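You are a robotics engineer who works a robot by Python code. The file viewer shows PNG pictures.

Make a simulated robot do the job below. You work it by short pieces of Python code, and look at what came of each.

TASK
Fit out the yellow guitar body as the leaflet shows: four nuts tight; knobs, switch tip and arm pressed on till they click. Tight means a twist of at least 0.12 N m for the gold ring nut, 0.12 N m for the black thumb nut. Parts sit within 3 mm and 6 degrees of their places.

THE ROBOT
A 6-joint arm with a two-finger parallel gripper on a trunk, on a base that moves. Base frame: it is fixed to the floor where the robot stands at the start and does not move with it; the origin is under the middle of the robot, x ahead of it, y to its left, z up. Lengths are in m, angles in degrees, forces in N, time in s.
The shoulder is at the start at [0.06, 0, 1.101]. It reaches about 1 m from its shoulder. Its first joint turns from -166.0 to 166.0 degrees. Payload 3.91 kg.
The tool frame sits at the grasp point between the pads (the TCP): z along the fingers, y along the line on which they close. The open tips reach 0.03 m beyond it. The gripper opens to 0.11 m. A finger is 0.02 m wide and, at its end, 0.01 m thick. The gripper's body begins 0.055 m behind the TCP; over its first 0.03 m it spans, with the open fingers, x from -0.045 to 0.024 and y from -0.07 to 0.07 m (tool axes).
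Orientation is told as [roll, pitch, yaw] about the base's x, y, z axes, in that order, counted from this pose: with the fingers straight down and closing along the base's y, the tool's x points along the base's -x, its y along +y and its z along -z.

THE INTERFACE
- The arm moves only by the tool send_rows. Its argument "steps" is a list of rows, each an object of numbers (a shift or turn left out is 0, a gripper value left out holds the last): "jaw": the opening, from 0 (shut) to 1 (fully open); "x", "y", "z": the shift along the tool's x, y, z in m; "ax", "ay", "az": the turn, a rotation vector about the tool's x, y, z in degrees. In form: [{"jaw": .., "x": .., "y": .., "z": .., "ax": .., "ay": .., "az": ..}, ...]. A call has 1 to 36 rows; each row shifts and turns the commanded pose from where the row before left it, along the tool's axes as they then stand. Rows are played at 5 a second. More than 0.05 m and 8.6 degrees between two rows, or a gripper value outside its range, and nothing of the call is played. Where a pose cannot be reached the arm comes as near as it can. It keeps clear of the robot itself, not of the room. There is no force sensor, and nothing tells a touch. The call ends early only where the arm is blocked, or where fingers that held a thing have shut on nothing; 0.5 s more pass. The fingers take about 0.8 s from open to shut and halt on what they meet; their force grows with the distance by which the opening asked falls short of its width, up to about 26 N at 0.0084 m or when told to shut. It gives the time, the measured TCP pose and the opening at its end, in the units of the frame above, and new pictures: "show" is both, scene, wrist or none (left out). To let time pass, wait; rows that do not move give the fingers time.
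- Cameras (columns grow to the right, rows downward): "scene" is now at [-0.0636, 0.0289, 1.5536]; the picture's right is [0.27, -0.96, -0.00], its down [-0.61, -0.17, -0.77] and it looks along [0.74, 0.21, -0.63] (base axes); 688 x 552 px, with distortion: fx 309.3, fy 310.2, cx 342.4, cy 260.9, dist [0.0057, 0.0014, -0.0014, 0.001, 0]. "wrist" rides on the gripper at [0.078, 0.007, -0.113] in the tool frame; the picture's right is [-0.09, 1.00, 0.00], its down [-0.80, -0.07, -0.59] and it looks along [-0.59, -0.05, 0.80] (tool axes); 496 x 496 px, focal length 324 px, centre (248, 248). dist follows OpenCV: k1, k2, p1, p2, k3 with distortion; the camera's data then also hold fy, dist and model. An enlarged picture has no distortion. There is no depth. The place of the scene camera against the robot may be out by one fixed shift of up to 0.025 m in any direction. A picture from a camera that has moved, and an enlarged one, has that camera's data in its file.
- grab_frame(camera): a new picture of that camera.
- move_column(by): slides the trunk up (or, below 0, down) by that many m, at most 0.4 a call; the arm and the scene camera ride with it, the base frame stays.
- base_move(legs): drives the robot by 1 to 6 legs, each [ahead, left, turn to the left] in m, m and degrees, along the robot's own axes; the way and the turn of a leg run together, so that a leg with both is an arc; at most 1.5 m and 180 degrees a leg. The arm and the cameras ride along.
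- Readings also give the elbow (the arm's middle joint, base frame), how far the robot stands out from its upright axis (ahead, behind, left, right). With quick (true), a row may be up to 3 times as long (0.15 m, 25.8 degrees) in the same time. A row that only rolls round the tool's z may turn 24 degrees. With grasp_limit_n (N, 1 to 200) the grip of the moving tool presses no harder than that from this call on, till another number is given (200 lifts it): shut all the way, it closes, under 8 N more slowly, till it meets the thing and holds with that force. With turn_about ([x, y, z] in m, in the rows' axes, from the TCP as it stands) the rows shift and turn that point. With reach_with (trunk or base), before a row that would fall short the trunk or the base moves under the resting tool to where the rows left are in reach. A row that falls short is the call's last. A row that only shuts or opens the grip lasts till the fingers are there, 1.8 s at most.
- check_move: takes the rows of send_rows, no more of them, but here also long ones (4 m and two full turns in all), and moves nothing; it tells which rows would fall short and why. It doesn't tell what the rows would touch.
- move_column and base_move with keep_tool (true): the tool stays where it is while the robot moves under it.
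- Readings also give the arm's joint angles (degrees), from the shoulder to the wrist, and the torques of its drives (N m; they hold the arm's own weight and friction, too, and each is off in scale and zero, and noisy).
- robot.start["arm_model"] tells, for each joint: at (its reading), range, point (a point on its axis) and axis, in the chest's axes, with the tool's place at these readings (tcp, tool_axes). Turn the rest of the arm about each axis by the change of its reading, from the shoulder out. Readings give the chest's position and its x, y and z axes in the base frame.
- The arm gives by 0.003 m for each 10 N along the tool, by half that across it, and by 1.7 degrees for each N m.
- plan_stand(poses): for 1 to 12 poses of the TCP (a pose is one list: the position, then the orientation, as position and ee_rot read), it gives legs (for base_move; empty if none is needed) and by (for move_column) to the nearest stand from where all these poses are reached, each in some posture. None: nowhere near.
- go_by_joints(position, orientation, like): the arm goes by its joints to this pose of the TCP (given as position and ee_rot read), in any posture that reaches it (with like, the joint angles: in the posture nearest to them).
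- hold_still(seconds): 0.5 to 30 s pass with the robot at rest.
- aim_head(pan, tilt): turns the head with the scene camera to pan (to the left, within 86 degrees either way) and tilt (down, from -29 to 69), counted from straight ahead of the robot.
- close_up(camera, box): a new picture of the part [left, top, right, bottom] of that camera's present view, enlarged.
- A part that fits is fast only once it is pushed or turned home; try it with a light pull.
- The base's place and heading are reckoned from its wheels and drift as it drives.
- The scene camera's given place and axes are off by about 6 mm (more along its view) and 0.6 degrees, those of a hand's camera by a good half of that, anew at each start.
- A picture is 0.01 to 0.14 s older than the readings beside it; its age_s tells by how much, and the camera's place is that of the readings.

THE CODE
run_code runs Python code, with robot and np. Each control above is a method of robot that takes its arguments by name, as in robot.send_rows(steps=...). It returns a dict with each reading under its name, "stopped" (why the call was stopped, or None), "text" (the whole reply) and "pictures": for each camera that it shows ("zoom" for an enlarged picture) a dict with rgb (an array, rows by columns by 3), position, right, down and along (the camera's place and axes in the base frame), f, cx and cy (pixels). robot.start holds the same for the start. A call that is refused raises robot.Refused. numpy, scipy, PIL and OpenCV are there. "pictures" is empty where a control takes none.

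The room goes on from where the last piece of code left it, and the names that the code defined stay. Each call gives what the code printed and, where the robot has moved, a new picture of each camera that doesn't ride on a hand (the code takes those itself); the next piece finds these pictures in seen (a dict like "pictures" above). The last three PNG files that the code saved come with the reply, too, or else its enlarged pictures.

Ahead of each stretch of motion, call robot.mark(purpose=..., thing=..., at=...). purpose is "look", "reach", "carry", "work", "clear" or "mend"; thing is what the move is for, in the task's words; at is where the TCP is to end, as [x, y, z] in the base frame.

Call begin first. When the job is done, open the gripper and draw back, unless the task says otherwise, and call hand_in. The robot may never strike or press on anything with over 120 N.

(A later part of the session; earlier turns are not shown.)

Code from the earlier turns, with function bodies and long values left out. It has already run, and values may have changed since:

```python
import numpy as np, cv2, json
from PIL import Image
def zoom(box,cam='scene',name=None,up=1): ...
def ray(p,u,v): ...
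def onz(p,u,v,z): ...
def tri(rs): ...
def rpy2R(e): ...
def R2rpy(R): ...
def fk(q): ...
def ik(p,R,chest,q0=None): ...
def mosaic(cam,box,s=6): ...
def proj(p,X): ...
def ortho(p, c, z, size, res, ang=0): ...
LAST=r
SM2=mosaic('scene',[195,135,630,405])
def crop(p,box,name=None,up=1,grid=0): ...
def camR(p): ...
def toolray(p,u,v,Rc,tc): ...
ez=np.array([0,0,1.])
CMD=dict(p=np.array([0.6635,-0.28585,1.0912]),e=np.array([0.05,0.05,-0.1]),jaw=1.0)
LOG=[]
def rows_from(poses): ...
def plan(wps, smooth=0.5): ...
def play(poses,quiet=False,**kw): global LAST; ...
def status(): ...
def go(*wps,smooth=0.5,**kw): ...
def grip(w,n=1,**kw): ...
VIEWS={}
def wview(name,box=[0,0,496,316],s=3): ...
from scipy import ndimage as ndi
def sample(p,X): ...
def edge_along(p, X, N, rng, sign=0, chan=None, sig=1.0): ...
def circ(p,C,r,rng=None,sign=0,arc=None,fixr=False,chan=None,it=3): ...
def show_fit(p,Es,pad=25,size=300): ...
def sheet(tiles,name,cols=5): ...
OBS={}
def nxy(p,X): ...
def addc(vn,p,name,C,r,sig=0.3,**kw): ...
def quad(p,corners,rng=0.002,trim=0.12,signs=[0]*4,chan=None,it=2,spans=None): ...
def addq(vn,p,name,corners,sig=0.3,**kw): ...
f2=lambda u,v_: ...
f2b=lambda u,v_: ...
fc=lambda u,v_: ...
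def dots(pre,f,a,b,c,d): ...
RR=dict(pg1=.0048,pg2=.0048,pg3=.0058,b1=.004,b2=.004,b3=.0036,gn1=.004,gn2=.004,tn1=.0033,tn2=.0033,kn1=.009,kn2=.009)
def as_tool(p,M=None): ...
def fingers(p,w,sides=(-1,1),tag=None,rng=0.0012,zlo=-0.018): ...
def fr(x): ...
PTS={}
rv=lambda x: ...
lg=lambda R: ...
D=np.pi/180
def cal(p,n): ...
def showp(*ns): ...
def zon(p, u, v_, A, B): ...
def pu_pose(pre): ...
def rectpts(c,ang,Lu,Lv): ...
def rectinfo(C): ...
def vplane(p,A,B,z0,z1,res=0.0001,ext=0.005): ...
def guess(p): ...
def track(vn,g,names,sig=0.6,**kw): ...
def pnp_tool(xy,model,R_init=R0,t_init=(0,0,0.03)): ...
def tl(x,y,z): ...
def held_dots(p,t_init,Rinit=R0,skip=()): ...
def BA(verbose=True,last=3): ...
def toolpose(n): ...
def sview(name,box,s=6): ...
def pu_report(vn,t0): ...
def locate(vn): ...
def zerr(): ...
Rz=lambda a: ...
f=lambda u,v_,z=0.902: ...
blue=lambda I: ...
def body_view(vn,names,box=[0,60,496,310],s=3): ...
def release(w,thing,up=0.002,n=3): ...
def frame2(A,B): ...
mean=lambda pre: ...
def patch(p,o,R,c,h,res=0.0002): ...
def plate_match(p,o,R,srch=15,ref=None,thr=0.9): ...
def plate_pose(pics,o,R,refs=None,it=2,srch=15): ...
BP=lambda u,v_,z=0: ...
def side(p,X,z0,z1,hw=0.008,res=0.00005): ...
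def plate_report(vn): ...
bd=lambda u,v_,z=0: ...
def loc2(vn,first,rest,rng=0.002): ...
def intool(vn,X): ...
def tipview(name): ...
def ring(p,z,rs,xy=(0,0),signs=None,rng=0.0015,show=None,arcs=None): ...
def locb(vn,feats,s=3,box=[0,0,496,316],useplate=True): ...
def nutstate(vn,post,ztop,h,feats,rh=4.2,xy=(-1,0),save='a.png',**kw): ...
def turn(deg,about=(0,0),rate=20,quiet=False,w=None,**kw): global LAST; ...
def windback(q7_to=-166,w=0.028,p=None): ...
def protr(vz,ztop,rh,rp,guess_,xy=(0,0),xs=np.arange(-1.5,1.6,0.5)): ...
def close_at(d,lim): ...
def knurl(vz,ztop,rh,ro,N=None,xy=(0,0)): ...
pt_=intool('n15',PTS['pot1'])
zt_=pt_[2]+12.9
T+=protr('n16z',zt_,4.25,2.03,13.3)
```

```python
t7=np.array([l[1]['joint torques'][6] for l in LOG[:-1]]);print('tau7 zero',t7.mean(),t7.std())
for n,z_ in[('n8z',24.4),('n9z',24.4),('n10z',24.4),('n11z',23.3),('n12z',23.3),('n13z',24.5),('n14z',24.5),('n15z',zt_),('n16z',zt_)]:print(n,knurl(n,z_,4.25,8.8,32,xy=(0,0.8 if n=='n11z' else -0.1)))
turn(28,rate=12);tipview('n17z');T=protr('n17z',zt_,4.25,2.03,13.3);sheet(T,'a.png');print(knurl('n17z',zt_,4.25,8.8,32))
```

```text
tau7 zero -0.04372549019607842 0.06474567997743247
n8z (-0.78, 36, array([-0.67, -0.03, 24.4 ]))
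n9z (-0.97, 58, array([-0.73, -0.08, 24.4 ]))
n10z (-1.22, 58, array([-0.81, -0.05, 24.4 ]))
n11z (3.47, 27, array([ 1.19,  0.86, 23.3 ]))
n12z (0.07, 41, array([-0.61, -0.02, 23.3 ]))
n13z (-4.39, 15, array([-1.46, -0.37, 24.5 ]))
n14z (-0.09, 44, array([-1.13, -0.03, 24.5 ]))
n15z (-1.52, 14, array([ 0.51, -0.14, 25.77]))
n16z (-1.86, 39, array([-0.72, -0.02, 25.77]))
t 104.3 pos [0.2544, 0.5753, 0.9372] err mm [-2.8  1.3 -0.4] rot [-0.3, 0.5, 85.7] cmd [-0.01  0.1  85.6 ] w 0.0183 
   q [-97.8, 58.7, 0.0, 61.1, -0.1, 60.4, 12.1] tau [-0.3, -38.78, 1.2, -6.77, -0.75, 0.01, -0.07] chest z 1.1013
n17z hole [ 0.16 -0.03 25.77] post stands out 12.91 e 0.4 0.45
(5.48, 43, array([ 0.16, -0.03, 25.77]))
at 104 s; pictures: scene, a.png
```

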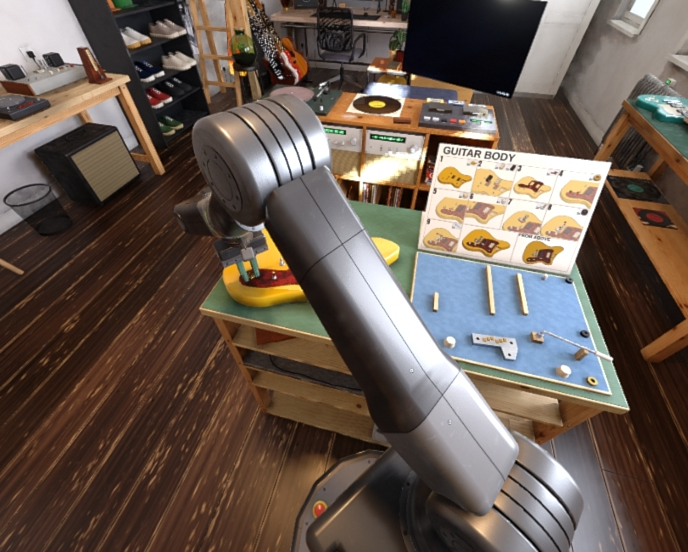

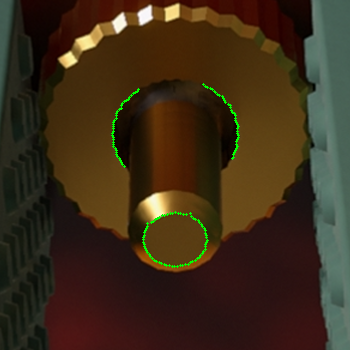

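```python
def twist(n=3):
    global LAST
    t=[LAST['joint torques'][6]]
    for i in range(n):
        LAST=robot.hold_still(seconds=0.5);t.append(LAST['joint torques'][6])
    print('tau7',t,'twist',round(np.mean(t)+0.044,3),'w',LAST['grip_width'])
turn(22,rate=12);twist(3);tipview('n18z');T=protr('n18z',zt_,4.25,2.03,13.3);sheet(T,'a.png');print(knurl('n18z',zt_,4.25,8.8,32))
z=zoom([215,240,295,304],name='b.png')
```

```text
t 105.4 pos [0.2544, 0.575, 0.9371] err mm [-2.8  1.  -0.5] rot [-0.2, 0.2, 63.8] cmd [-0.04  0.09 63.6 ] w 0.0175 
   q [-97.7, 58.7, 0.0, 61.2, -0.1, 60.2, 34.0] tau [0.34, -36.41, 1.34, -6.04, -0.4, -0.38, 0.08] chest z 1.1013
tau7 [0.08, 0.01, 0.05, -0.04] twist 0.069 w 0.0175
n18z hole [-0.2  -0.03 25.77] post stands out 12.96 e 0.43 0.38
(-4.69, 40, array([-0.2 , -0.03, 25.77]))
at 107 s; pictures: scene, a.png, b.png
```

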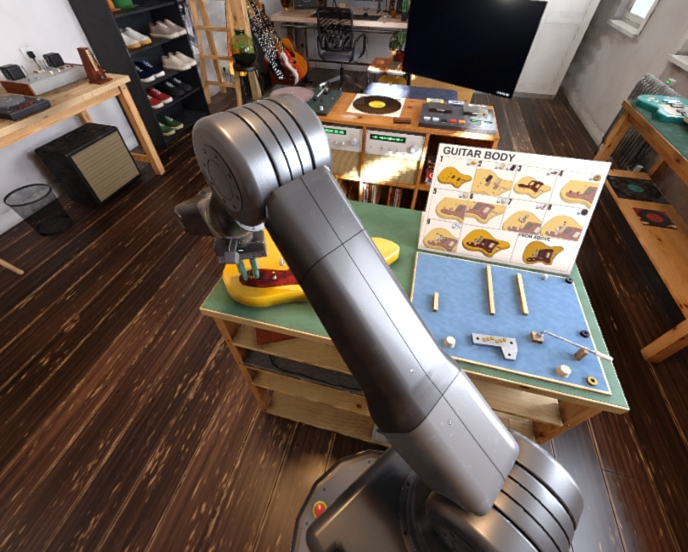

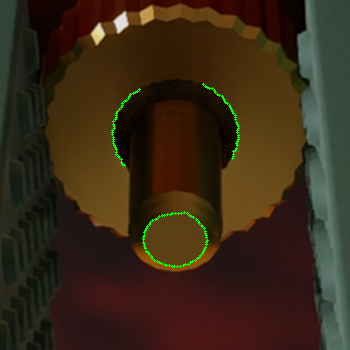

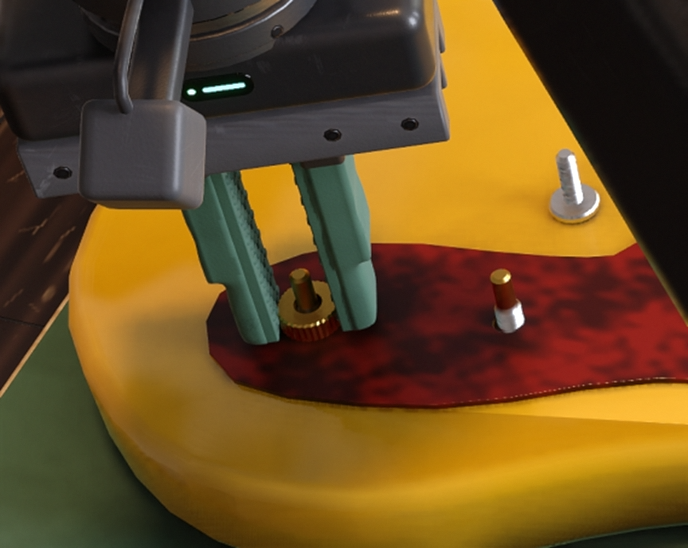

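```python
grip(0,grasp_limit_n=200)
tipview('n19z');print(knurl('n19z',zt_,4.25,8.8,32))
for k,a_ in enumerate([7,7]):
    turn(a_,rate=8);tipview(f'n2{k}z');print(knurl(f'n2{k}z',zt_,4.25,8.8,32))
sheet(protr('n21z',zt_,4.25,2.03,13.3),'a.png')
```

```text
t 107.5 pos [0.2543, 0.575, 0.9371] err mm [-2.9  1.  -0.5] rot [-0.3, 0.1, 63.8] cmd [-0.04  0.09 63.6 ] w 0.0169 
   q [-97.8, 58.7, 0.0, 61.3, -0.2, 60.1, 34.0] tau [-0.46, -35.31, 1.31, -5.76, -0.48, 0.2, 0.06] chest z 1.1013
(-5.19, 51, array([-0.21, -0.03, 25.77]))
t 108.3 pos [0.2535, 0.575, 0.9372] err mm [-3.7  1.  -0.4] rot [0.0, 0.0, 57.2] cmd [-0.06  0.08 56.6 ] w 0.0171 
   q [-97.8, 58.5, 0.0, 61.6, 0.0, 59.7, 40.6] tau [-0.02, -37.97, 1.34, -6.13, -0.31, 0.06, 0.26] chest z 1.1013
(4.94, 40, array([-0.45,  0.02, 25.77]))
t 109.0 pos [0.2533, 0.5749, 0.9372] err mm [-3.9  0.9 -0.4] rot [-0.2, 0.0, 50.3] cmd [-0.06  0.08 49.6 ] w 0.0177 
   q [-97.8, 58.6, 0.0, 61.4, -0.1, 60.0, 47.6] tau [1.25, -38.69, 1.54, -7.0, -0.89, -0.23, 0.27] chest z 1.1013
(-1.96, 52, array([-0.66, -0.03, 25.77]))
n21z hole [-0.66 -0.03 25.77] post stands out 13.05 e 0.48 0.34
at 109 s; pictures: scene, a.png
```

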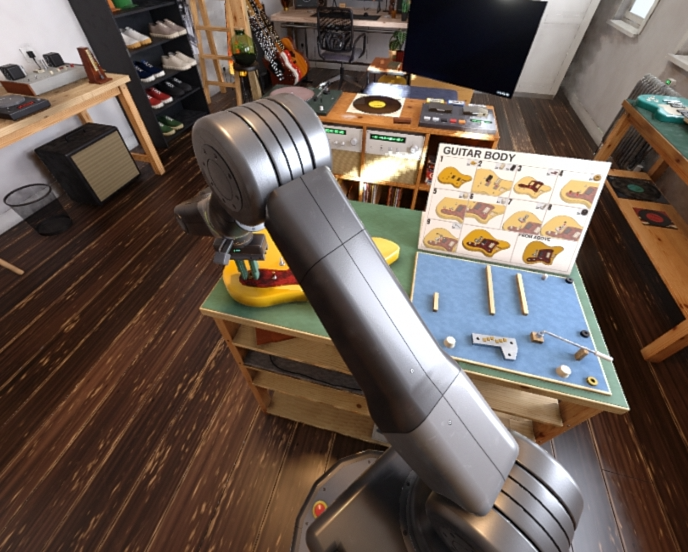

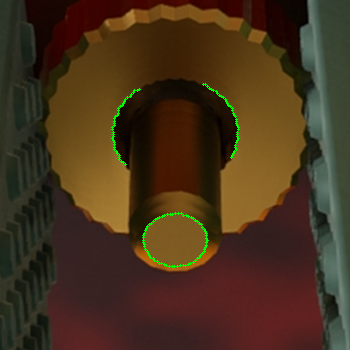

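```python
S2=cal(SM2,'S2');N=PTS['gn2'];print(N)
for z_ in(0.89,0.9,0.91):print([np.round((onz(S2,1230+u,660+v_,z_)-N)*1000) for u,v_ in[(1155,642),(1245,680)]])
release(0.032,'gold ring nut',up=0,n=2)
off=np.array([-0.002,0.0005,0.0])
robot.mark(purpose='reach',thing='gold ring nut',at=[float(N[0]),float(N[1]),0.901])
P=plan([dict(d=0.05*ez,v=0.12),dict(p=np.array([0.56,0.25,1.0]),e=[0,-0.15,75],w=0.036),dict(p=np.array([N[0],N[1],0.985])-off,e=[0,-0.2,100]),dict(p=np.array([N[0],N[1],0.95])-off,v=0.1)],0.5)
print(robot.check_move(steps=rows_from(P))['text']);play(P)
v=wview('m1',s=3); crop(v,[0,0,1488,948],'a.png',0.75);g=guess(v)
z=zoom([235,225,350,317],name='b.png',up=1.3)
```

```text
[ 0.698  -0.0955  0.876 ]
[array([56., 25., 14.]), array([66., -1., 14.])]
[array([46., 27., 24.]), array([56.,  0., 24.])]
[array([36., 28., 34.]), array([45.,  2., 34.])]
opened to 0.0314
every row is in reach
t 116.1 pos [0.6982, -0.0948, 0.9502] err mm [-1.8  1.2  0.2] rot [0.1, -0.2, 100.0] cmd [  0.   -0.2 100. ] w 0.0346 
   q [-3.9, 39.0, 0.0, 101.9, 0.3, 39.3, -96.4] tau [0.13, -25.09, 1.46, -4.46, -0.75, -0.15, 0.08] chest z 1.1006
at 116 s; pictures: scene, a.png, b.png
```

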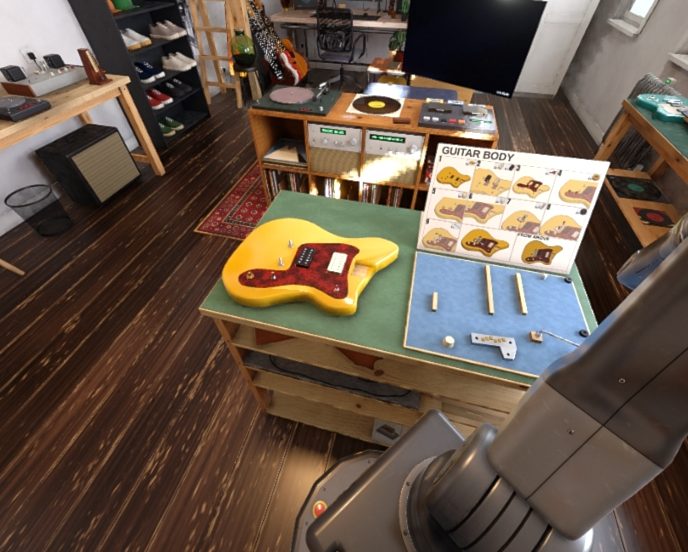

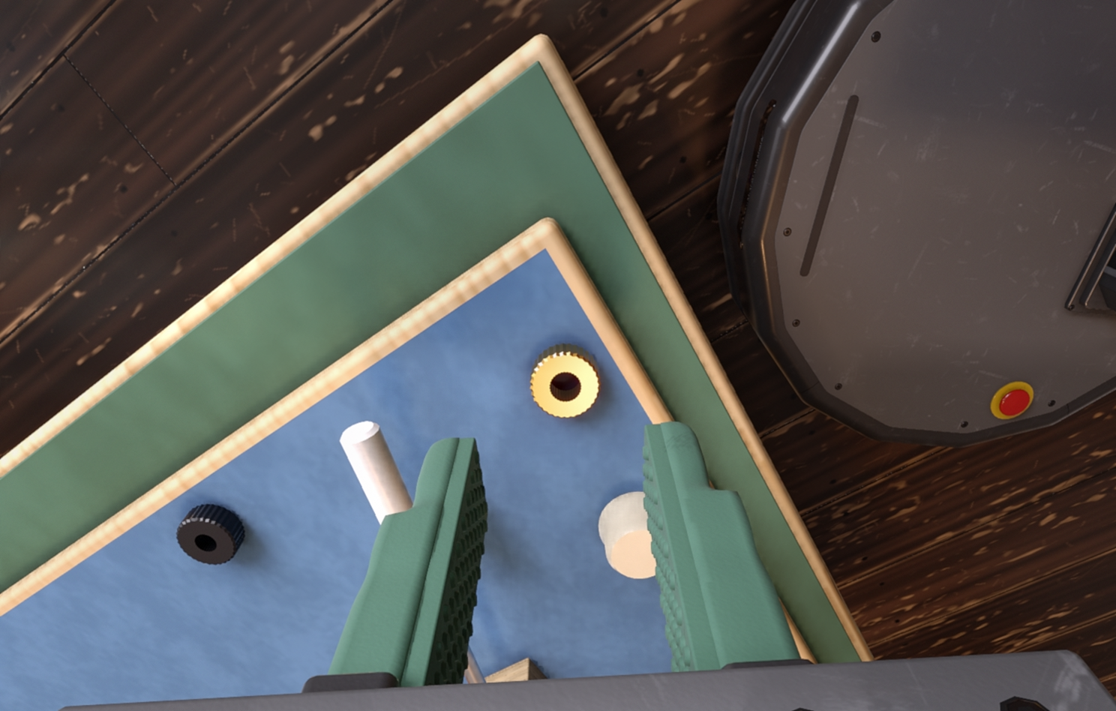

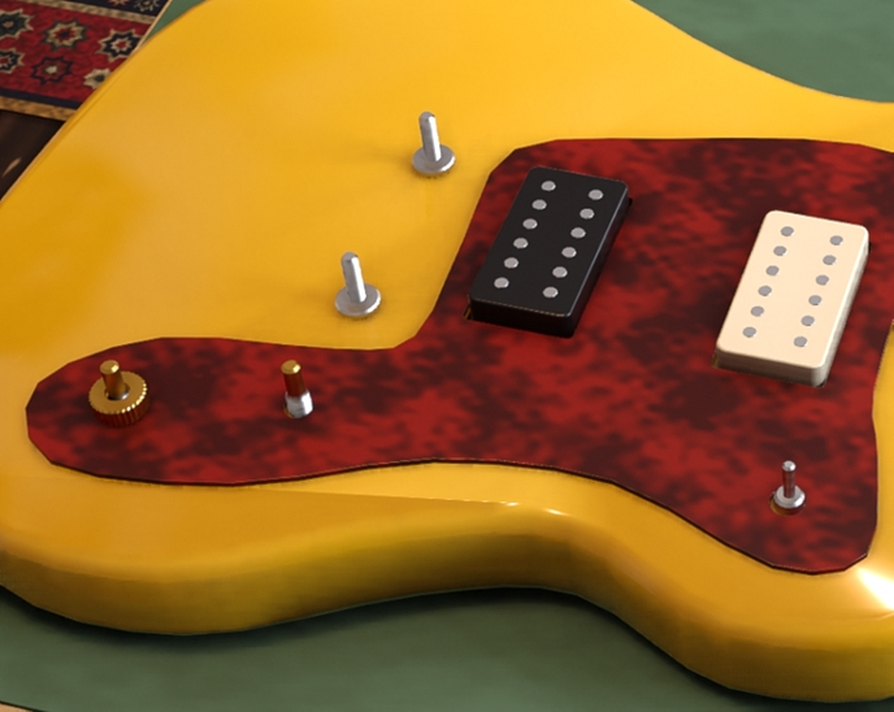

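```python
g=loc2('m1',['gn2','tn1'],[]);tt=intool('m1',PTS['gn2']);print(tt)
X=tri([ray(g,360/.75,432/.75),ray(S2,1230+1246,660+680)]);print('handle end',X,intool('m1',X[0]));HE=X[0]
assert abs(intool('m1',HE)[1]-tt[1])>40
go(dict(d=tl(tt[0],tt[1],tt[2]-25.0),w=0.030,v=0.06),smooth=0.4)
v=wview('m2',[0,120,330,316],3);g=guess(v);print(proj(g,PTS['tn1']));crop(v,[0,0,990,588],'b.png')
g=loc2('m2',['gn2','tn1'],[]);tt=intool('m2',PTS['gn2']);print(tt)
c=ring(tipview('m2z'),tt[2],[4.2],tt[:2],[1],show='a.png')
```

```text
shift mm [-0.48  0.41  0.  ] spread [0.15 0.08 0.  ]
m1 tcp [698.87 -94.95 949.89] true-read [ 0.18  0.11 -0.34] true-cmd [-1.13  1.   -0.11] rot [ 0.17 -0.21 99.98] maxres 1.0
[ 0.6144  0.7222 73.8747]
handle end (array([ 0.7456, -0.0938,  0.9081]), [9.068006835852051e-05, 9.068006835870522e-05]) [  7.111  -46.3303  41.6033]
t 117.7 pos [0.6965, -0.0951, 0.901] err mm [-2.9  1.6 -0.1] rot [0.2, -0.2, 100.0] cmd [  0.   -0.2 100. ] w 0.0314 
   q [-3.8, 45.4, 0.0, 102.6, 0.4, 32.4, -96.5] tau [0.15, -27.28, 1.18, -3.03, -0.68, -0.18, 0.0] chest z 1.1006
[161.2217 512.9233]
shift mm [-1.73  0.29  0.  ] spread [0.08 0.01 0.  ]
m2 tcp [698.2  -95.54 901.28] true-read [ 0.66 -0.4  -0.13] true-cmd [-1.19  1.15  0.15] rot [ 0.28 -0.25 99.97] maxres 1.3
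[-0.0035  0.0607 25.2667]
  circle [-0.06  0.11 25.27] dia 8.466 e 0.46
at 118 s; pictures: scene, b.png, a.png
```

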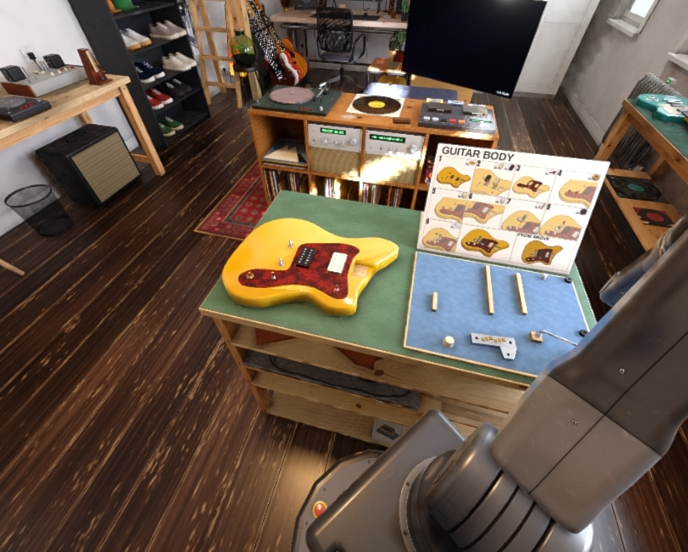

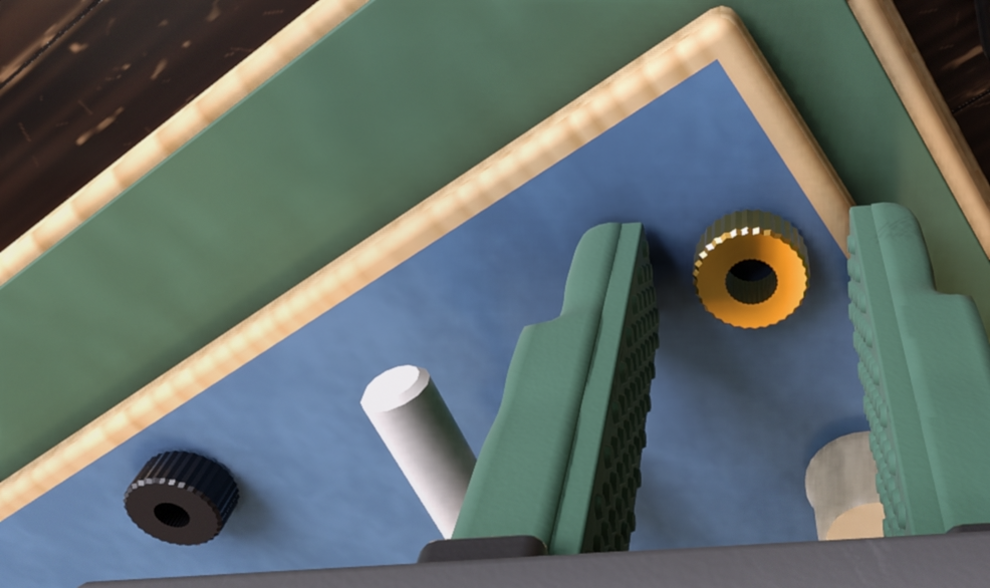

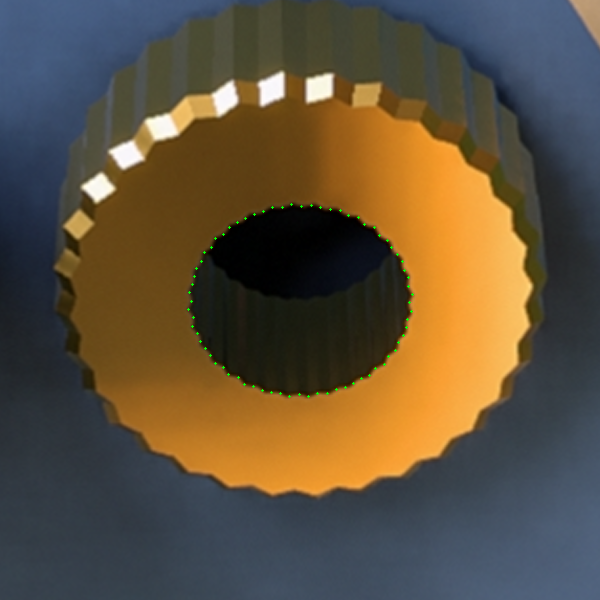

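```python
grip(0,grasp_limit_n=20)
v=wview('m3',[0,120,330,316],3);g=loc2('m3',['gn2','tn1'],[]);tt=intool('m3',PTS['gn2']);print(tt)
for n in('gn2','tn1'):OBS.pop(('m3',n),None)
c=ring(tipview('m3z'),25.0,[4.2],(0,0),[1])
assert 0.016<LAST['grip_width']<0.021
T_=PTS['pot2'];off=np.array([-0.0018,0.0006,0.0004])
robot.mark(purpose='carry',thing='gold ring nut',at=[float(T_[0]),float(T_[1]),0.939])
P=plan([dict(d=0.08*ez,v=0.12),dict(p=np.array([0.57,0.26,1.0]),e=[0,-0.15,180],om=42),dict(p=np.array([T_[0],T_[1],0.995])-off,e=[-0.1,0.1,259],om=42),dict(p=T_+0.040*ez-off,v=0.06)],0.5)
print(len(P),robot.check_move(steps=rows_from(P))['text'])
play(P)
g=locb('m4',['sT1','pot1']);crop(g,[0,0,1488,948],'a.png',0.75);pt_=intool('m4',PTS['pot2']);print(pt_)
c=ring(tipview('m4z'),25.0,[4.2],c[:2])
```

```text
t 119.2 pos [0.6966, -0.0948, 0.9009] err mm [-2.8  1.9 -0.2] rot [0.1, 0.0, 100.1] cmd [  0.   -0.2 100. ] w 0.0169 
   q [-3.9, 45.4, 0.0, 102.8, 0.0, 31.9, -96.2] tau [1.35, -25.78, 1.85, -4.16, -0.58, -0.15, -0.08] chest z 1.1006
shift mm [-1.78  0.15  0.  ] spread [0.46 0.27 0.  ]
m3 tcp [697.96 -95.76 901.86] true-read [ 0.35 -1.02  0.11] true-cmd [-1.43  0.93  0.74] rot [  0.05  -0.02 100.04] maxres 2.0
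[-0.2788 -0.1105 25.8494]
  circle [ 0.14 -0.03 25.  ] dia 8.477 e 0.43
28 every row is in reach
t 125.9 pos [0.3025, 0.5388, 0.9641] err mm [-1.8  1.3 -0.1] rot [-0.4, 0.0, -101.0] cmd [ -0.1   0.1 259. ] w 0.0169 
   q [-93.5, 52.6, 0.0, 68.8, 0.5, 58.4, -165.8] tau [0.2, -35.18, 1.51, -6.1, -1.05, -0.21, 0.03] chest z 1.1007
51 m4 tcp [302.8  539.65 964.81] true-read [0.67 0.67 0.52] true-cmd [-1.53  2.11  0.64] rot [  -0.29   -0.05 -101.09] maxres 1.4
    sT1 seen at [-0.1   0.04] r 2.02 e 0.11
    pot1 seen at [0.04 0.07] r 2.02 e 0.24
[-1.5015  0.2344 40.2398]
  circle [ 0.09 -0.03 25.  ] dia 8.509 e 0.44
at 126 s; pictures: scene, a.png
```

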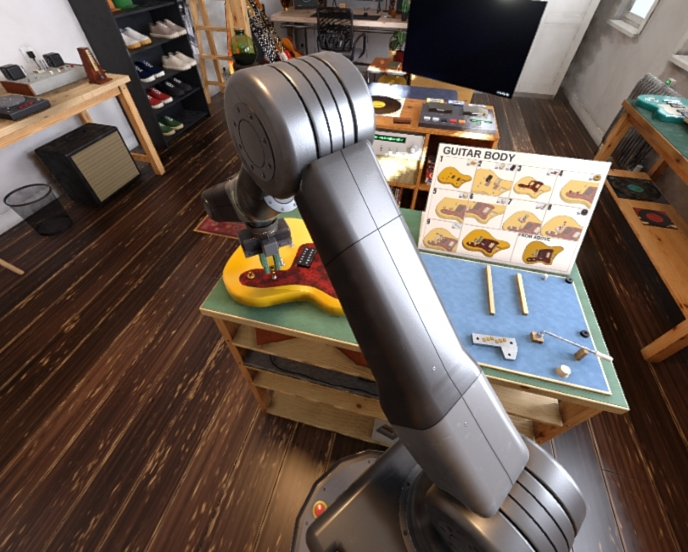

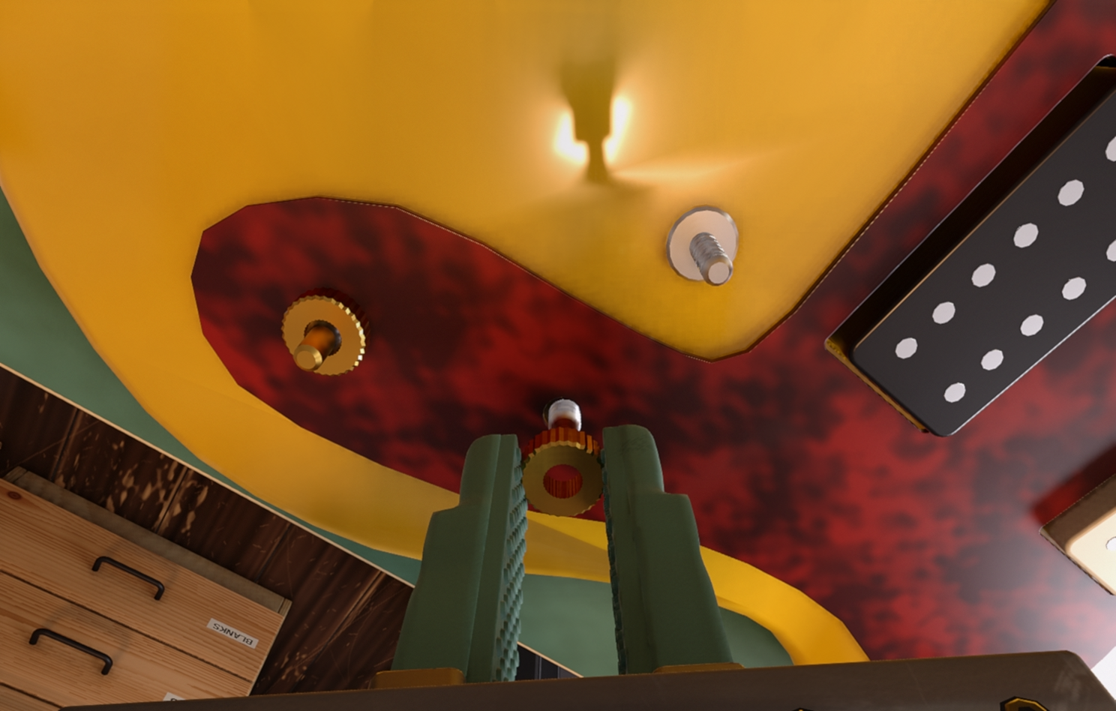

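```python
go(dict(d=tl(-1.3,0.25,5),v=0.02),dict(d=tl(0,0,12),v=0.025),smooth=0.3)
g=locb('m5',['sT1','pot1','pot2']);pt_=intool('m5',PTS['pot2']);print(pt_)
c=ring(tipview('m5z'),25.3,[4.2],(0,0),rng=0.0006)
d=pt_-c;assert np.abs(d[:2]).max()<1.3
go(dict(d=tl(d[0]*.8,d[1]*.8,2),v=0.012),dict(d=tl(0,0,pt_[2]-15.8+2-2),v=0.015),smooth=0.2)
g=locb('m6',['sT1','pot1']);pt_=intool('m6',PTS['pot2']);print(pt_)
tipview('m6z');sheet(protr('m6z',25.3,4.25,2.03,9.4),'a.png')
```

```text
t 127.4 pos [0.303, 0.5377, 0.9456] err mm [-1.3  1.5 -1.6] rot [-0.4, 0.0, -101.0] cmd [ -0.1   0.1 259. ] w 0.0169 
   q [-93.5, 54.0, 0.0, 69.5, 0.5, 56.3, -165.8] tau [0.53, -35.87, 1.44, -6.1, -0.9, -0.1, -0.08] chest z 1.1007
37 m5 tcp [302.98 538.2  946.84] true-read [0.16 0.36 0.65] true-cmd [-1.35  1.99 -0.34] rot [  -0.31   -0.05 -101.11] maxres 1.3
    sT1 seen at [-0.08 -0.02] r 2.02 e 0.08
    pot1 seen at [-0.16  0.18] r 2.17 e 0.44
    pot2 seen at [-0.09 -0.2 ] r 2.23 e 0.54
[-0.1318 -0.3115 22.267 ]
  circle [-0.1  -0.04 25.3 ] dia 8.537 e 0.38
t 128.5 pos [0.302, 0.5376, 0.9401] err mm [-2.1  1.4  1.4] rot [-0.3, 0.1, -101.1] cmd [ -0.1   0.1 259. ] w 0.0169 
   q [-93.6, 54.6, 0.0, 69.7, 0.4, 55.4, -165.7] tau [0.72, -29.92, 1.21, -5.4, -0.3, -0.17, -0.08] chest z 1.1008
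34 m6 tcp [302.68 538.17 940.5 ] true-read [0.63 0.36 0.06] true-cmd [-1.43  1.94  1.8 ] rot [  -0.28    0.04 -101.11] maxres 2.2
    sT1 seen at [-0.05  0.06] r 2.02 e 0.1
    pot1 seen at [-0.09  0.21] r 2.17 e 0.54
[-0.0702 -0.0636 15.9308]
m6z hole [ 0.01 -0.05 25.3 ] post stands out 8.91 e 0.43 0.41
at 129 s; pictures: scene, a.png
```

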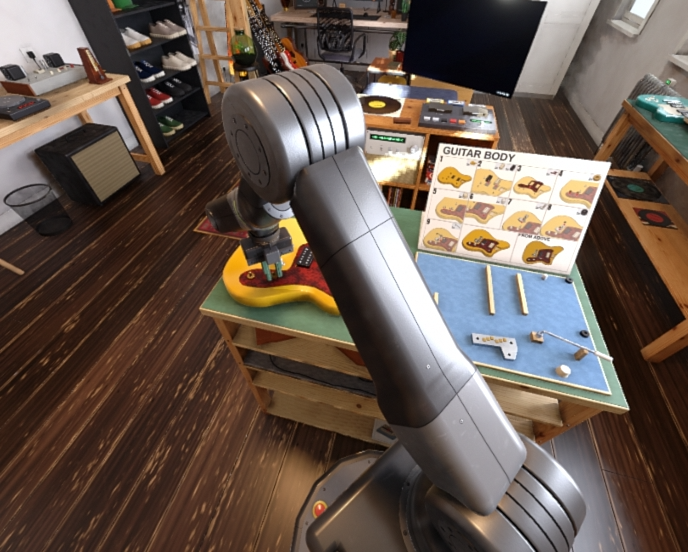

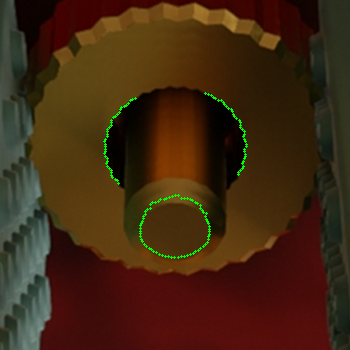

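```python
robot.mark(purpose='work',thing='gold ring nut',at=[float(T_[0]),float(T_[1]),0.937])
turn(332,rate=23.5);tipview('m7z');T=protr('m7z',25.3,4.25,2.03,10.4)
exp_=10.55
for k in range(2):
    windback(p=np.r_[PTS['pot2'][:2]-[-0.0017,0.0013],0.9377] if k==0 else None)
    g=locb(f'm8{k}',['sT1']);pt_=intool(f'm8{k}',PTS['pot2']);print(pt_)
    tipview(f'm8{k}z');T+=protr(f'm8{k}z',pt_[2]+exp_,4.25,2.03,exp_,xy=pt_[:2])
    assert np.abs(pt_[:2]).max()<2.0
    close_at(tl(pt_[0]*.5,pt_[1]*.5,0),20);turn(332,rate=23.5)
    tipview(f'm9{k}z');T+=protr(f'm9{k}z',pt_[2]+exp_,4.25,2.03,exp_+1);exp_+=1.1
sheet(T,'a.png')
```

```text
t 132.1 pos [0.3022, 0.5379, 0.9386] err mm [-1.9  1.7 -0.1] rot [0.0, 0.1, -73.0] cmd [ -0.04   0.14 -73.  ] w 0.0169 
   q [-93.6, 54.7, 0.0, 69.8, 0.1, 55.3, 166.5] tau [-0.03, -34.56, 1.67, -5.02, -0.54, 0.15, -0.06] chest z 1.1007
m7z hole [-0.13 -0.05 25.3 ] post stands out 10.53 e 0.43 0.27
29 m80 tcp [303.2  537.88 937.61] true-read [ 0.23 -0.04  0.29] true-cmd [-1.03  1.04 -0.09] rot [  -0.26   -0.15 -100.36] maxres 2.3
    sT1 seen at [-0.07  0.06] r 2.02 e 0.08
[ 0.1674 -0.6444 13.0414]
m80z hole [ 0.23 -0.63 23.59] post stands out 10.58 e 0.43 0.57
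t 138.0 pos [0.3017, 0.5371, 0.9357] err mm [-2.2  0.1 -2. ] rot [0.0, 0.1, -100.3] cmd [ -0.11   0.09 259.4 ] w 0.0184 
   q [-93.7, 54.8, 0.0, 69.9, 0.0, 55.0, -166.0] tau [-0.31, -36.18, 1.34, -6.59, -0.63, 0.11, -0.08] chest z 1.1007
t 141.8 pos [0.3019, 0.5366, 0.9354] err mm [-2.  -0.4 -2.3] rot [0.0, -0.2, -72.6] cmd [ -0.05   0.13 -72.6 ] w 0.0178 
   q [-93.7, 55.0, 0.0, 69.8, 0.0, 55.3, 166.2] tau [-0.09, -39.37, 1.37, -6.51, -0.72, 0.19, -0.04] chest z 1.1011
m90z hole [-0.59 -0.08 23.59] post stands out 11.78 e 0.42 0.21
28 m81 tcp [301.6  538.4  936.87] true-read [ 1.18 -0.33  0.11] true-cmd [-2.33  1.42 -0.83] rot [  0.2   -0.05 -99.94] maxres 2.5
    sT1 seen at [-0.12  0.03] r 2.02 e 0.08
[-0.0881  0.9249 12.3041]
m81z hole [-0.02  0.85 23.95] post stands out 11.66 e 0.45 0.59
t 147.3 pos [0.3019, 0.538, 0.9363] err mm [-2.5  1.1 -1.4] rot [-0.2, -0.2, -100.0] cmd [ -0.11   0.09 259.7 ] w 0.018 
   q [-93.6, 54.9, 0.0, 69.6, 0.3, 55.5, -166.6] tau [1.32, -36.97, 0.9, -8.05, -1.12, -0.3, -0.17] chest z 1.1018
t 151.1 pos [0.302, 0.5382, 0.9369] err mm [-2.4  1.3 -0.8] rot [0.0, -0.1, -72.3] cmd [ -0.05   0.13 -72.3 ] w 0.0175 
   q [-93.7, 54.9, 0.0, 69.8, -0.1, 55.2, 166.1] tau [-0.23, -37.34, 0.62, -5.8, -0.69, 0.14, 0.01] chest z 1.1018
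m91z hole [ 0.39  0.   23.95] post stands out 12.79 e 0.44 0.38
at 151 s; pictures: scene, a.png
```

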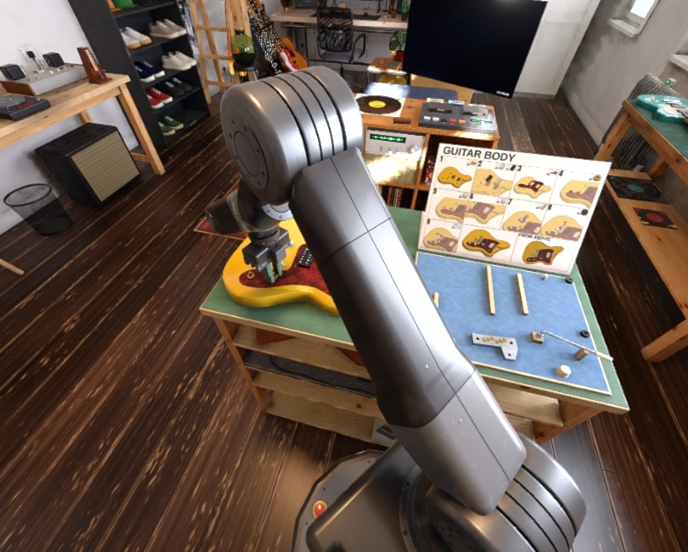

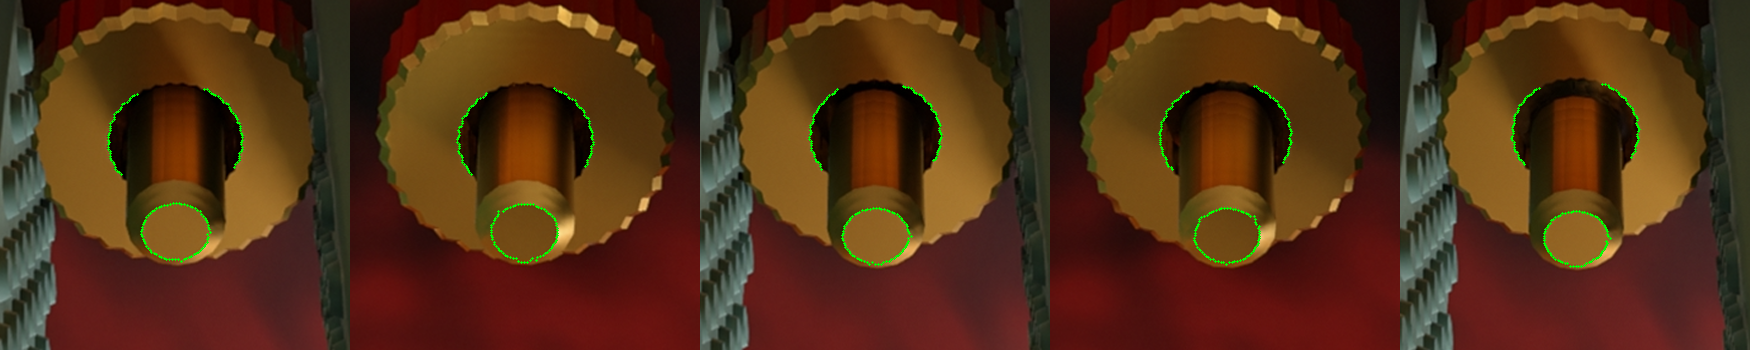

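```python
windback(q7_to=-50)
g=locb('m10',['sT1']);pt_=intool('m10',PTS['pot2']);print(pt_);zt_=pt_[2]+12.8
assert np.abs(pt_[:2]).max()<2 and 24.6<zt_<26.8
close_at(tl(pt_[0]*.5,pt_[1]*.5,0),200)
def tighten(first,zt_,rh,ro,step=14,nmax=7,N=32):
    turn(first,rate=20,quiet=True);hits=0
    for k in range(nmax+1):
        tipview('tz');lag=(LAST['ee_rot'][2]-CMD['e'][2]+180)%360-180;tw=LAST['joint torques'][6]+0.044
        print('q7',LAST['joint angles'][6],'twist',round(tw,2),'lag',round(lag,2),'w',LAST['grip_width'],knurl('tz',zt_,rh,ro,N))
        if tw>0.19:hits+=1
        if hits>=2 or k==nmax or LAST['joint angles'][6]>152:break
        turn(7 if hits else step,rate=12,quiet=True)
tighten(110,zt_,4.25,8.8)
sheet(protr('tz',zt_,4.25,2.03,13.1),'a.png')
```

```text
19 m10 tcp [302.79 537.27 936.86] true-read [ 0.85  0.23 -0.48] true-cmd [-1.59  0.42 -0.84] rot [  0.06   0.07 144.15] maxres 2.2
    sT1 seen at [0.01 0.11] r 2.03 e 0.16
[-0.729  -0.5631 12.2825]
t 155.6 pos [0.3021, 0.5382, 0.9372] err mm [-2.2  0.9 -0.5] rot [0.0, 0.1, 144.1] cmd [ -0.03  -0.14 143.8 ] w 0.018 
   q [-93.7, 54.9, 0.0, 69.8, -0.1, 55.2, -50.4] tau [0.01, -36.29, 1.37, -5.91, -0.83, -0.1, 0.02] chest z 1.1018
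q7 59.8 twist -0.01 lag -0.0 w 0.0173 (-1.9, 64, array([-1.1 , -0.04, 25.08]))
q7 73.4 twist 0.34 lag 0.4 w 0.0168 (-1.64, 58, array([-0.74, -0.03, 25.08]))
q7 80.3 twist 0.29 lag 0.4 w 0.0168 (-2.97, 55, array([-0.33, -0.03, 25.08]))
tz hole [-0.33 -0.03 25.08] post stands out 13.03 e 0.42 0.2
at 159 s; pictures: scene, a.png
```

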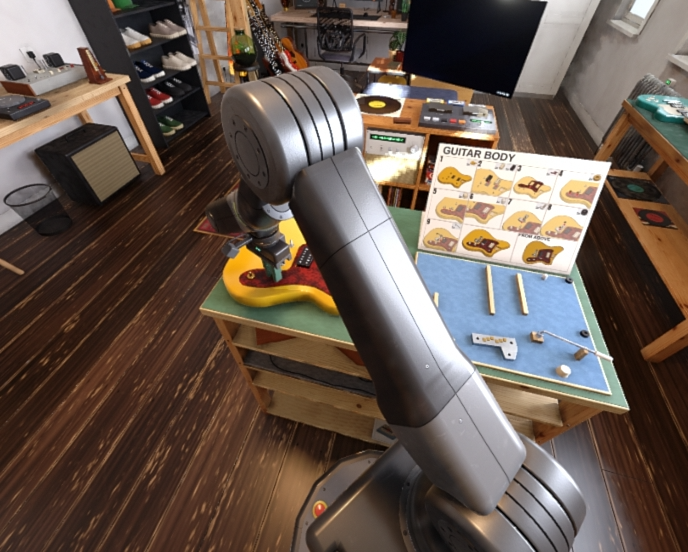

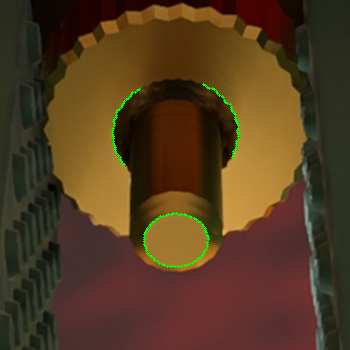

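```python
release(0.034,'gold ring nut',up=0,n=2)
N=PTS['kn1'];print(N);off=np.array([-0.002,0.0007,0.0])
robot.mark(purpose='reach',thing='knob',at=[float(N[0]),float(N[1]),0.905])
go(dict(d=0.045*ez,v=0.12),dict(p=np.array([N[0],N[1],0.98])-off,e=[0,-0.15,37.7],w=0.044),dict(p=np.array([N[0],N[1],0.935])-off,v=0.1),smooth=0.5)
v=wview('k1',s=3); crop(v,[0,0,1488,948],'a.png',0.75);g=guess(v)
vz=wview('k1z',[209,145,292,228],6);crop(vz,[0,0,498,498],'b.png',1.5)
im=np.hstack([np.array(crop(SM2,[1230+x-60,660+y-60,1230+x+60,660+y+60],up=4)) for x,y in[(288,580),(963,750)]]+[np.array(crop(SM2,[1300+312-40,20+345-40,1300+312+40,20+345+40],up=6))]);Image.fromarray(im).save('c.png')
```

```text
opened to 0.0339
[0.5338 0.1447 0.8846]
t 164.1 pos [0.536, 0.1432, 0.9343] err mm [ 0.2 -0.8 -0.7] rot [0.1, -0.3, 37.7] cmd [ 0.   -0.15 37.7 ] w 0.0428 
   q [-49.2, 34.4, 0.0, 118.3, 0.2, 27.0, 11.2] tau [0.87, -19.16, 1.21, -3.4, -0.58, -0.19, -0.11] chest z 1.1004
at 164 s; pictures: scene, a.png, b.png, c.png
```

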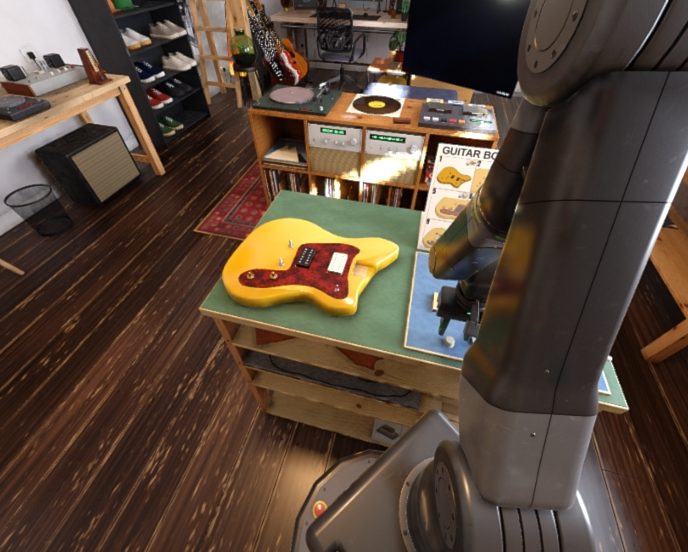

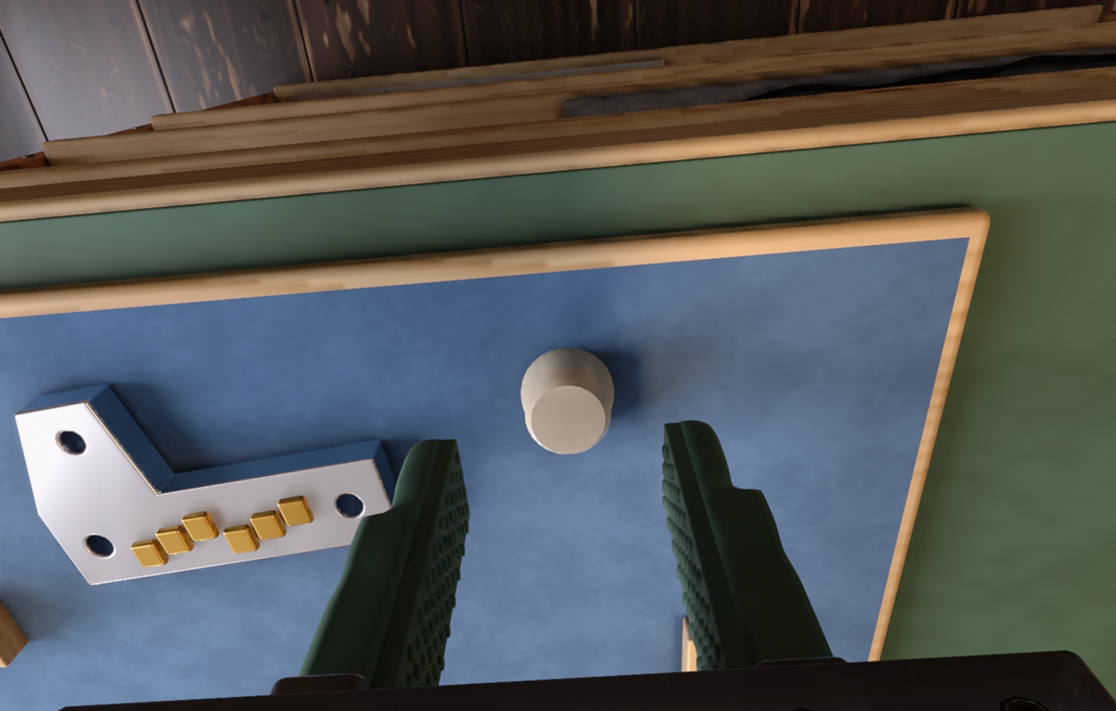

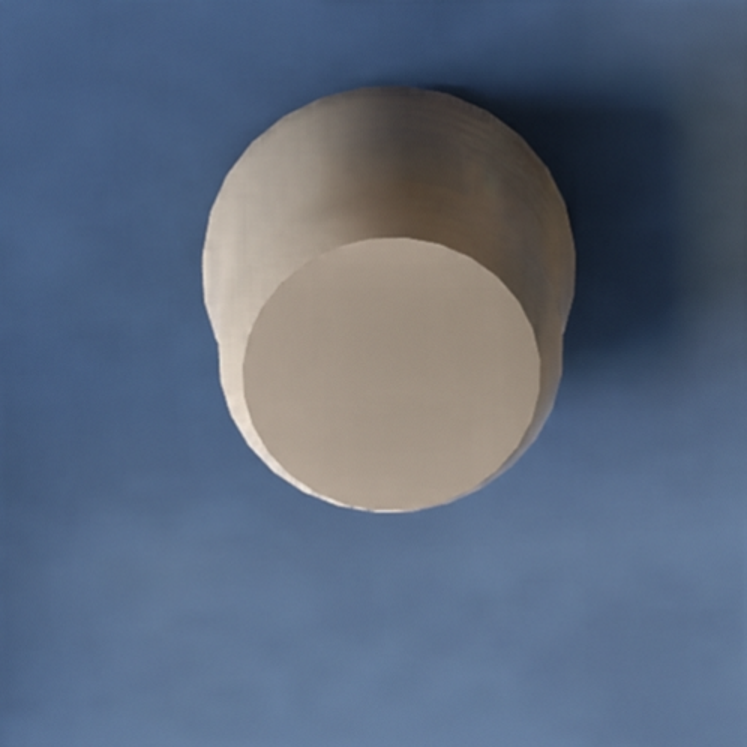

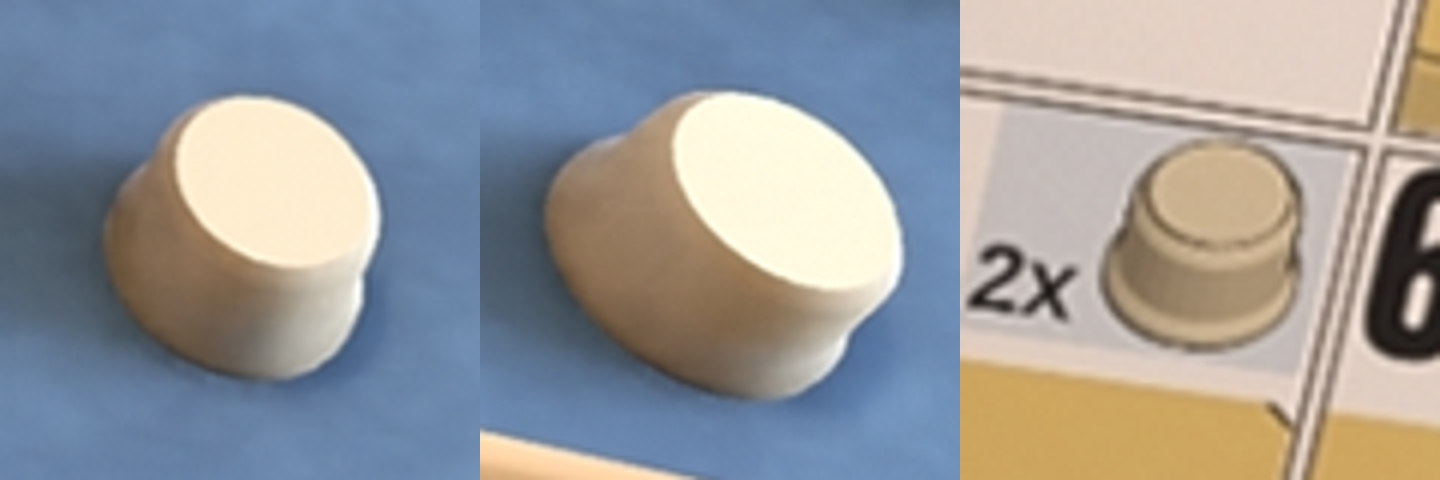

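```python
RR.update(b1=.0037,b2=.0037,b3=.0033,kn1=.0091,kn2=.0091)
track('k1',g,['kn1'],sig=0.4,rng=0.002);g=locate('k1');track('k1',g,['b1','b2','b3'],sig=1.2,rng=0.001);g=locate('k1');tt=intool('k1',PTS['kn1']);print(tt)
def knob(vz,ztop,xy=(0,0),r=9.05,r2=12.0,h=15.2,arc2=[-55,55]):
    q=as_tool(VIEWS[vz]);C,r_,e,E=min([circ(q,np.array([xy[0]+dx,xy[1],ztop])*1e-3,r*1e-3,rng=0.0006,fixr=True) for dx in np.arange(-2,2.1,0.5)],key=lambda t:t[2])
    C,r_,e,E=circ(q,C,r_,rng=0.0003)
    C2,r2_,e2,E2=circ(q,C+[0,0,h*1e-3],r2*1e-3,rng=0.001,arc=arc2,fixr=True)
    print(vz,'top',np.round(C*1000,2),'dia',round(2000*r_,3),'e',round(e,2),'| foot',np.round(C2*1000,2),'e',round(e2,2))
    return C*1000,C2*1000,show_fit(q,[np.vstack([E,E2])],pad=60,size=450)
c,c2,T=knob('k1z',tt[2],tt[:2])
go(dict(d=tl(tt[0],tt[1],tt[2]-19.7),w=0.034,v=0.05),smooth=0.4)
v=wview('k2',[0,150,330,316],3);g=guess(v);track('k2',g,['kn1'],sig=0.4,rng=0.002);g=locate('k2');track('k2',g,['b1','b2','b3'][:1],sig=1.2,rng=0.001);g=locate('k2');tt=intool('k2',PTS['kn1']);print(tt)
tipview('k2z');c,c2,T2=knob('k2z',tt[2],tt[:2]);T+=T2
if np.abs(c[:2]).max()<2:
    grip(0,grasp_limit_n=200);tipview('k3z');c,c2,T2=knob('k3z',tt[2],(c[0],0));T+=T2
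sheet(T,'a.png')
```

```text
shift mm [-0.28 -1.55  0.  ] spread [0. 0. 0.]
k1 tcp [536.   144.49 935.13] true-read [-0.19  0.66  0.11] true-cmd [0.18 0.49 0.13] rot [ 0.14 -0.26 37.7 ] maxres 1.3
shift mm [-0.38  0.03  0.  ] spread [0.1  0.13 0.  ]
k1 tcp [535.95 144.47 935.31] true-read [-0.24  0.63  0.29] true-cmd [0.13 0.46 0.31] rot [ 0.12 -0.27 37.73] maxres 1.3
[ 1.78    1.3835 50.6938]
k1z top [ 1.79  1.42 50.69] dia 17.959 e 0.28 | foot [ 2.22  1.41 65.89] e 0.2
t 166.7 pos [0.531, 0.1441, 0.9019] err mm [-2.6  0.1 -2.1] rot [0.0, 0.1, 37.8] cmd [ 0.   -0.15 37.7 ] w 0.0329 
   q [-49.8, 39.9, 0.0, 119.0, 0.1, 21.0, 11.9] tau [0.54, -21.42, 1.52, -2.22, -0.4, -0.23, 0.01] chest z 1.1004
shift mm [-2.2  -1.51  0.  ] spread [0. 0. 0.]
k2 tcp [532.44 145.11 903.29] true-read [0.85 0.97 0.77] true-cmd [-1.12  1.1  -0.72] rot [ 0.01  0.05 37.77] maxres 1.9
shift mm [-0.06  0.13  0.  ] spread [0. 0. 0.]
k2 tcp [532.38 145.06 903.4 ] true-read [0.79 0.92 0.89] true-cmd [-1.18  1.05 -0.6 ] rot [ 0.01  0.05 37.77] maxres 1.8
[-0.9318 -1.163  18.7865]
k2z top [-0.95 -1.14 18.79] dia 17.987 e 0.26 | foot [-0.41 -1.1  33.99] e 0.19
t 167.5 pos [0.5321, 0.1461, 0.9049] err mm [-1.5  2.1  0.9] rot [-0.1, 0.1, 37.8] cmd [ 0.   -0.15 37.7 ] w 0.0223 
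   q [-49.9, 39.9, 0.0, 118.9, -0.1, 21.2, 12.2] tau [0.49, -20.34, 1.13, -0.87, -0.29, -0.05, -0.02] chest z 1.1004
k3z top [ 0.18 -0.05 18.79] dia 17.906 e 0.21 | foot [ 0.61  0.06 33.99] e 0.18
at 168 s; pictures: scene, a.png
```

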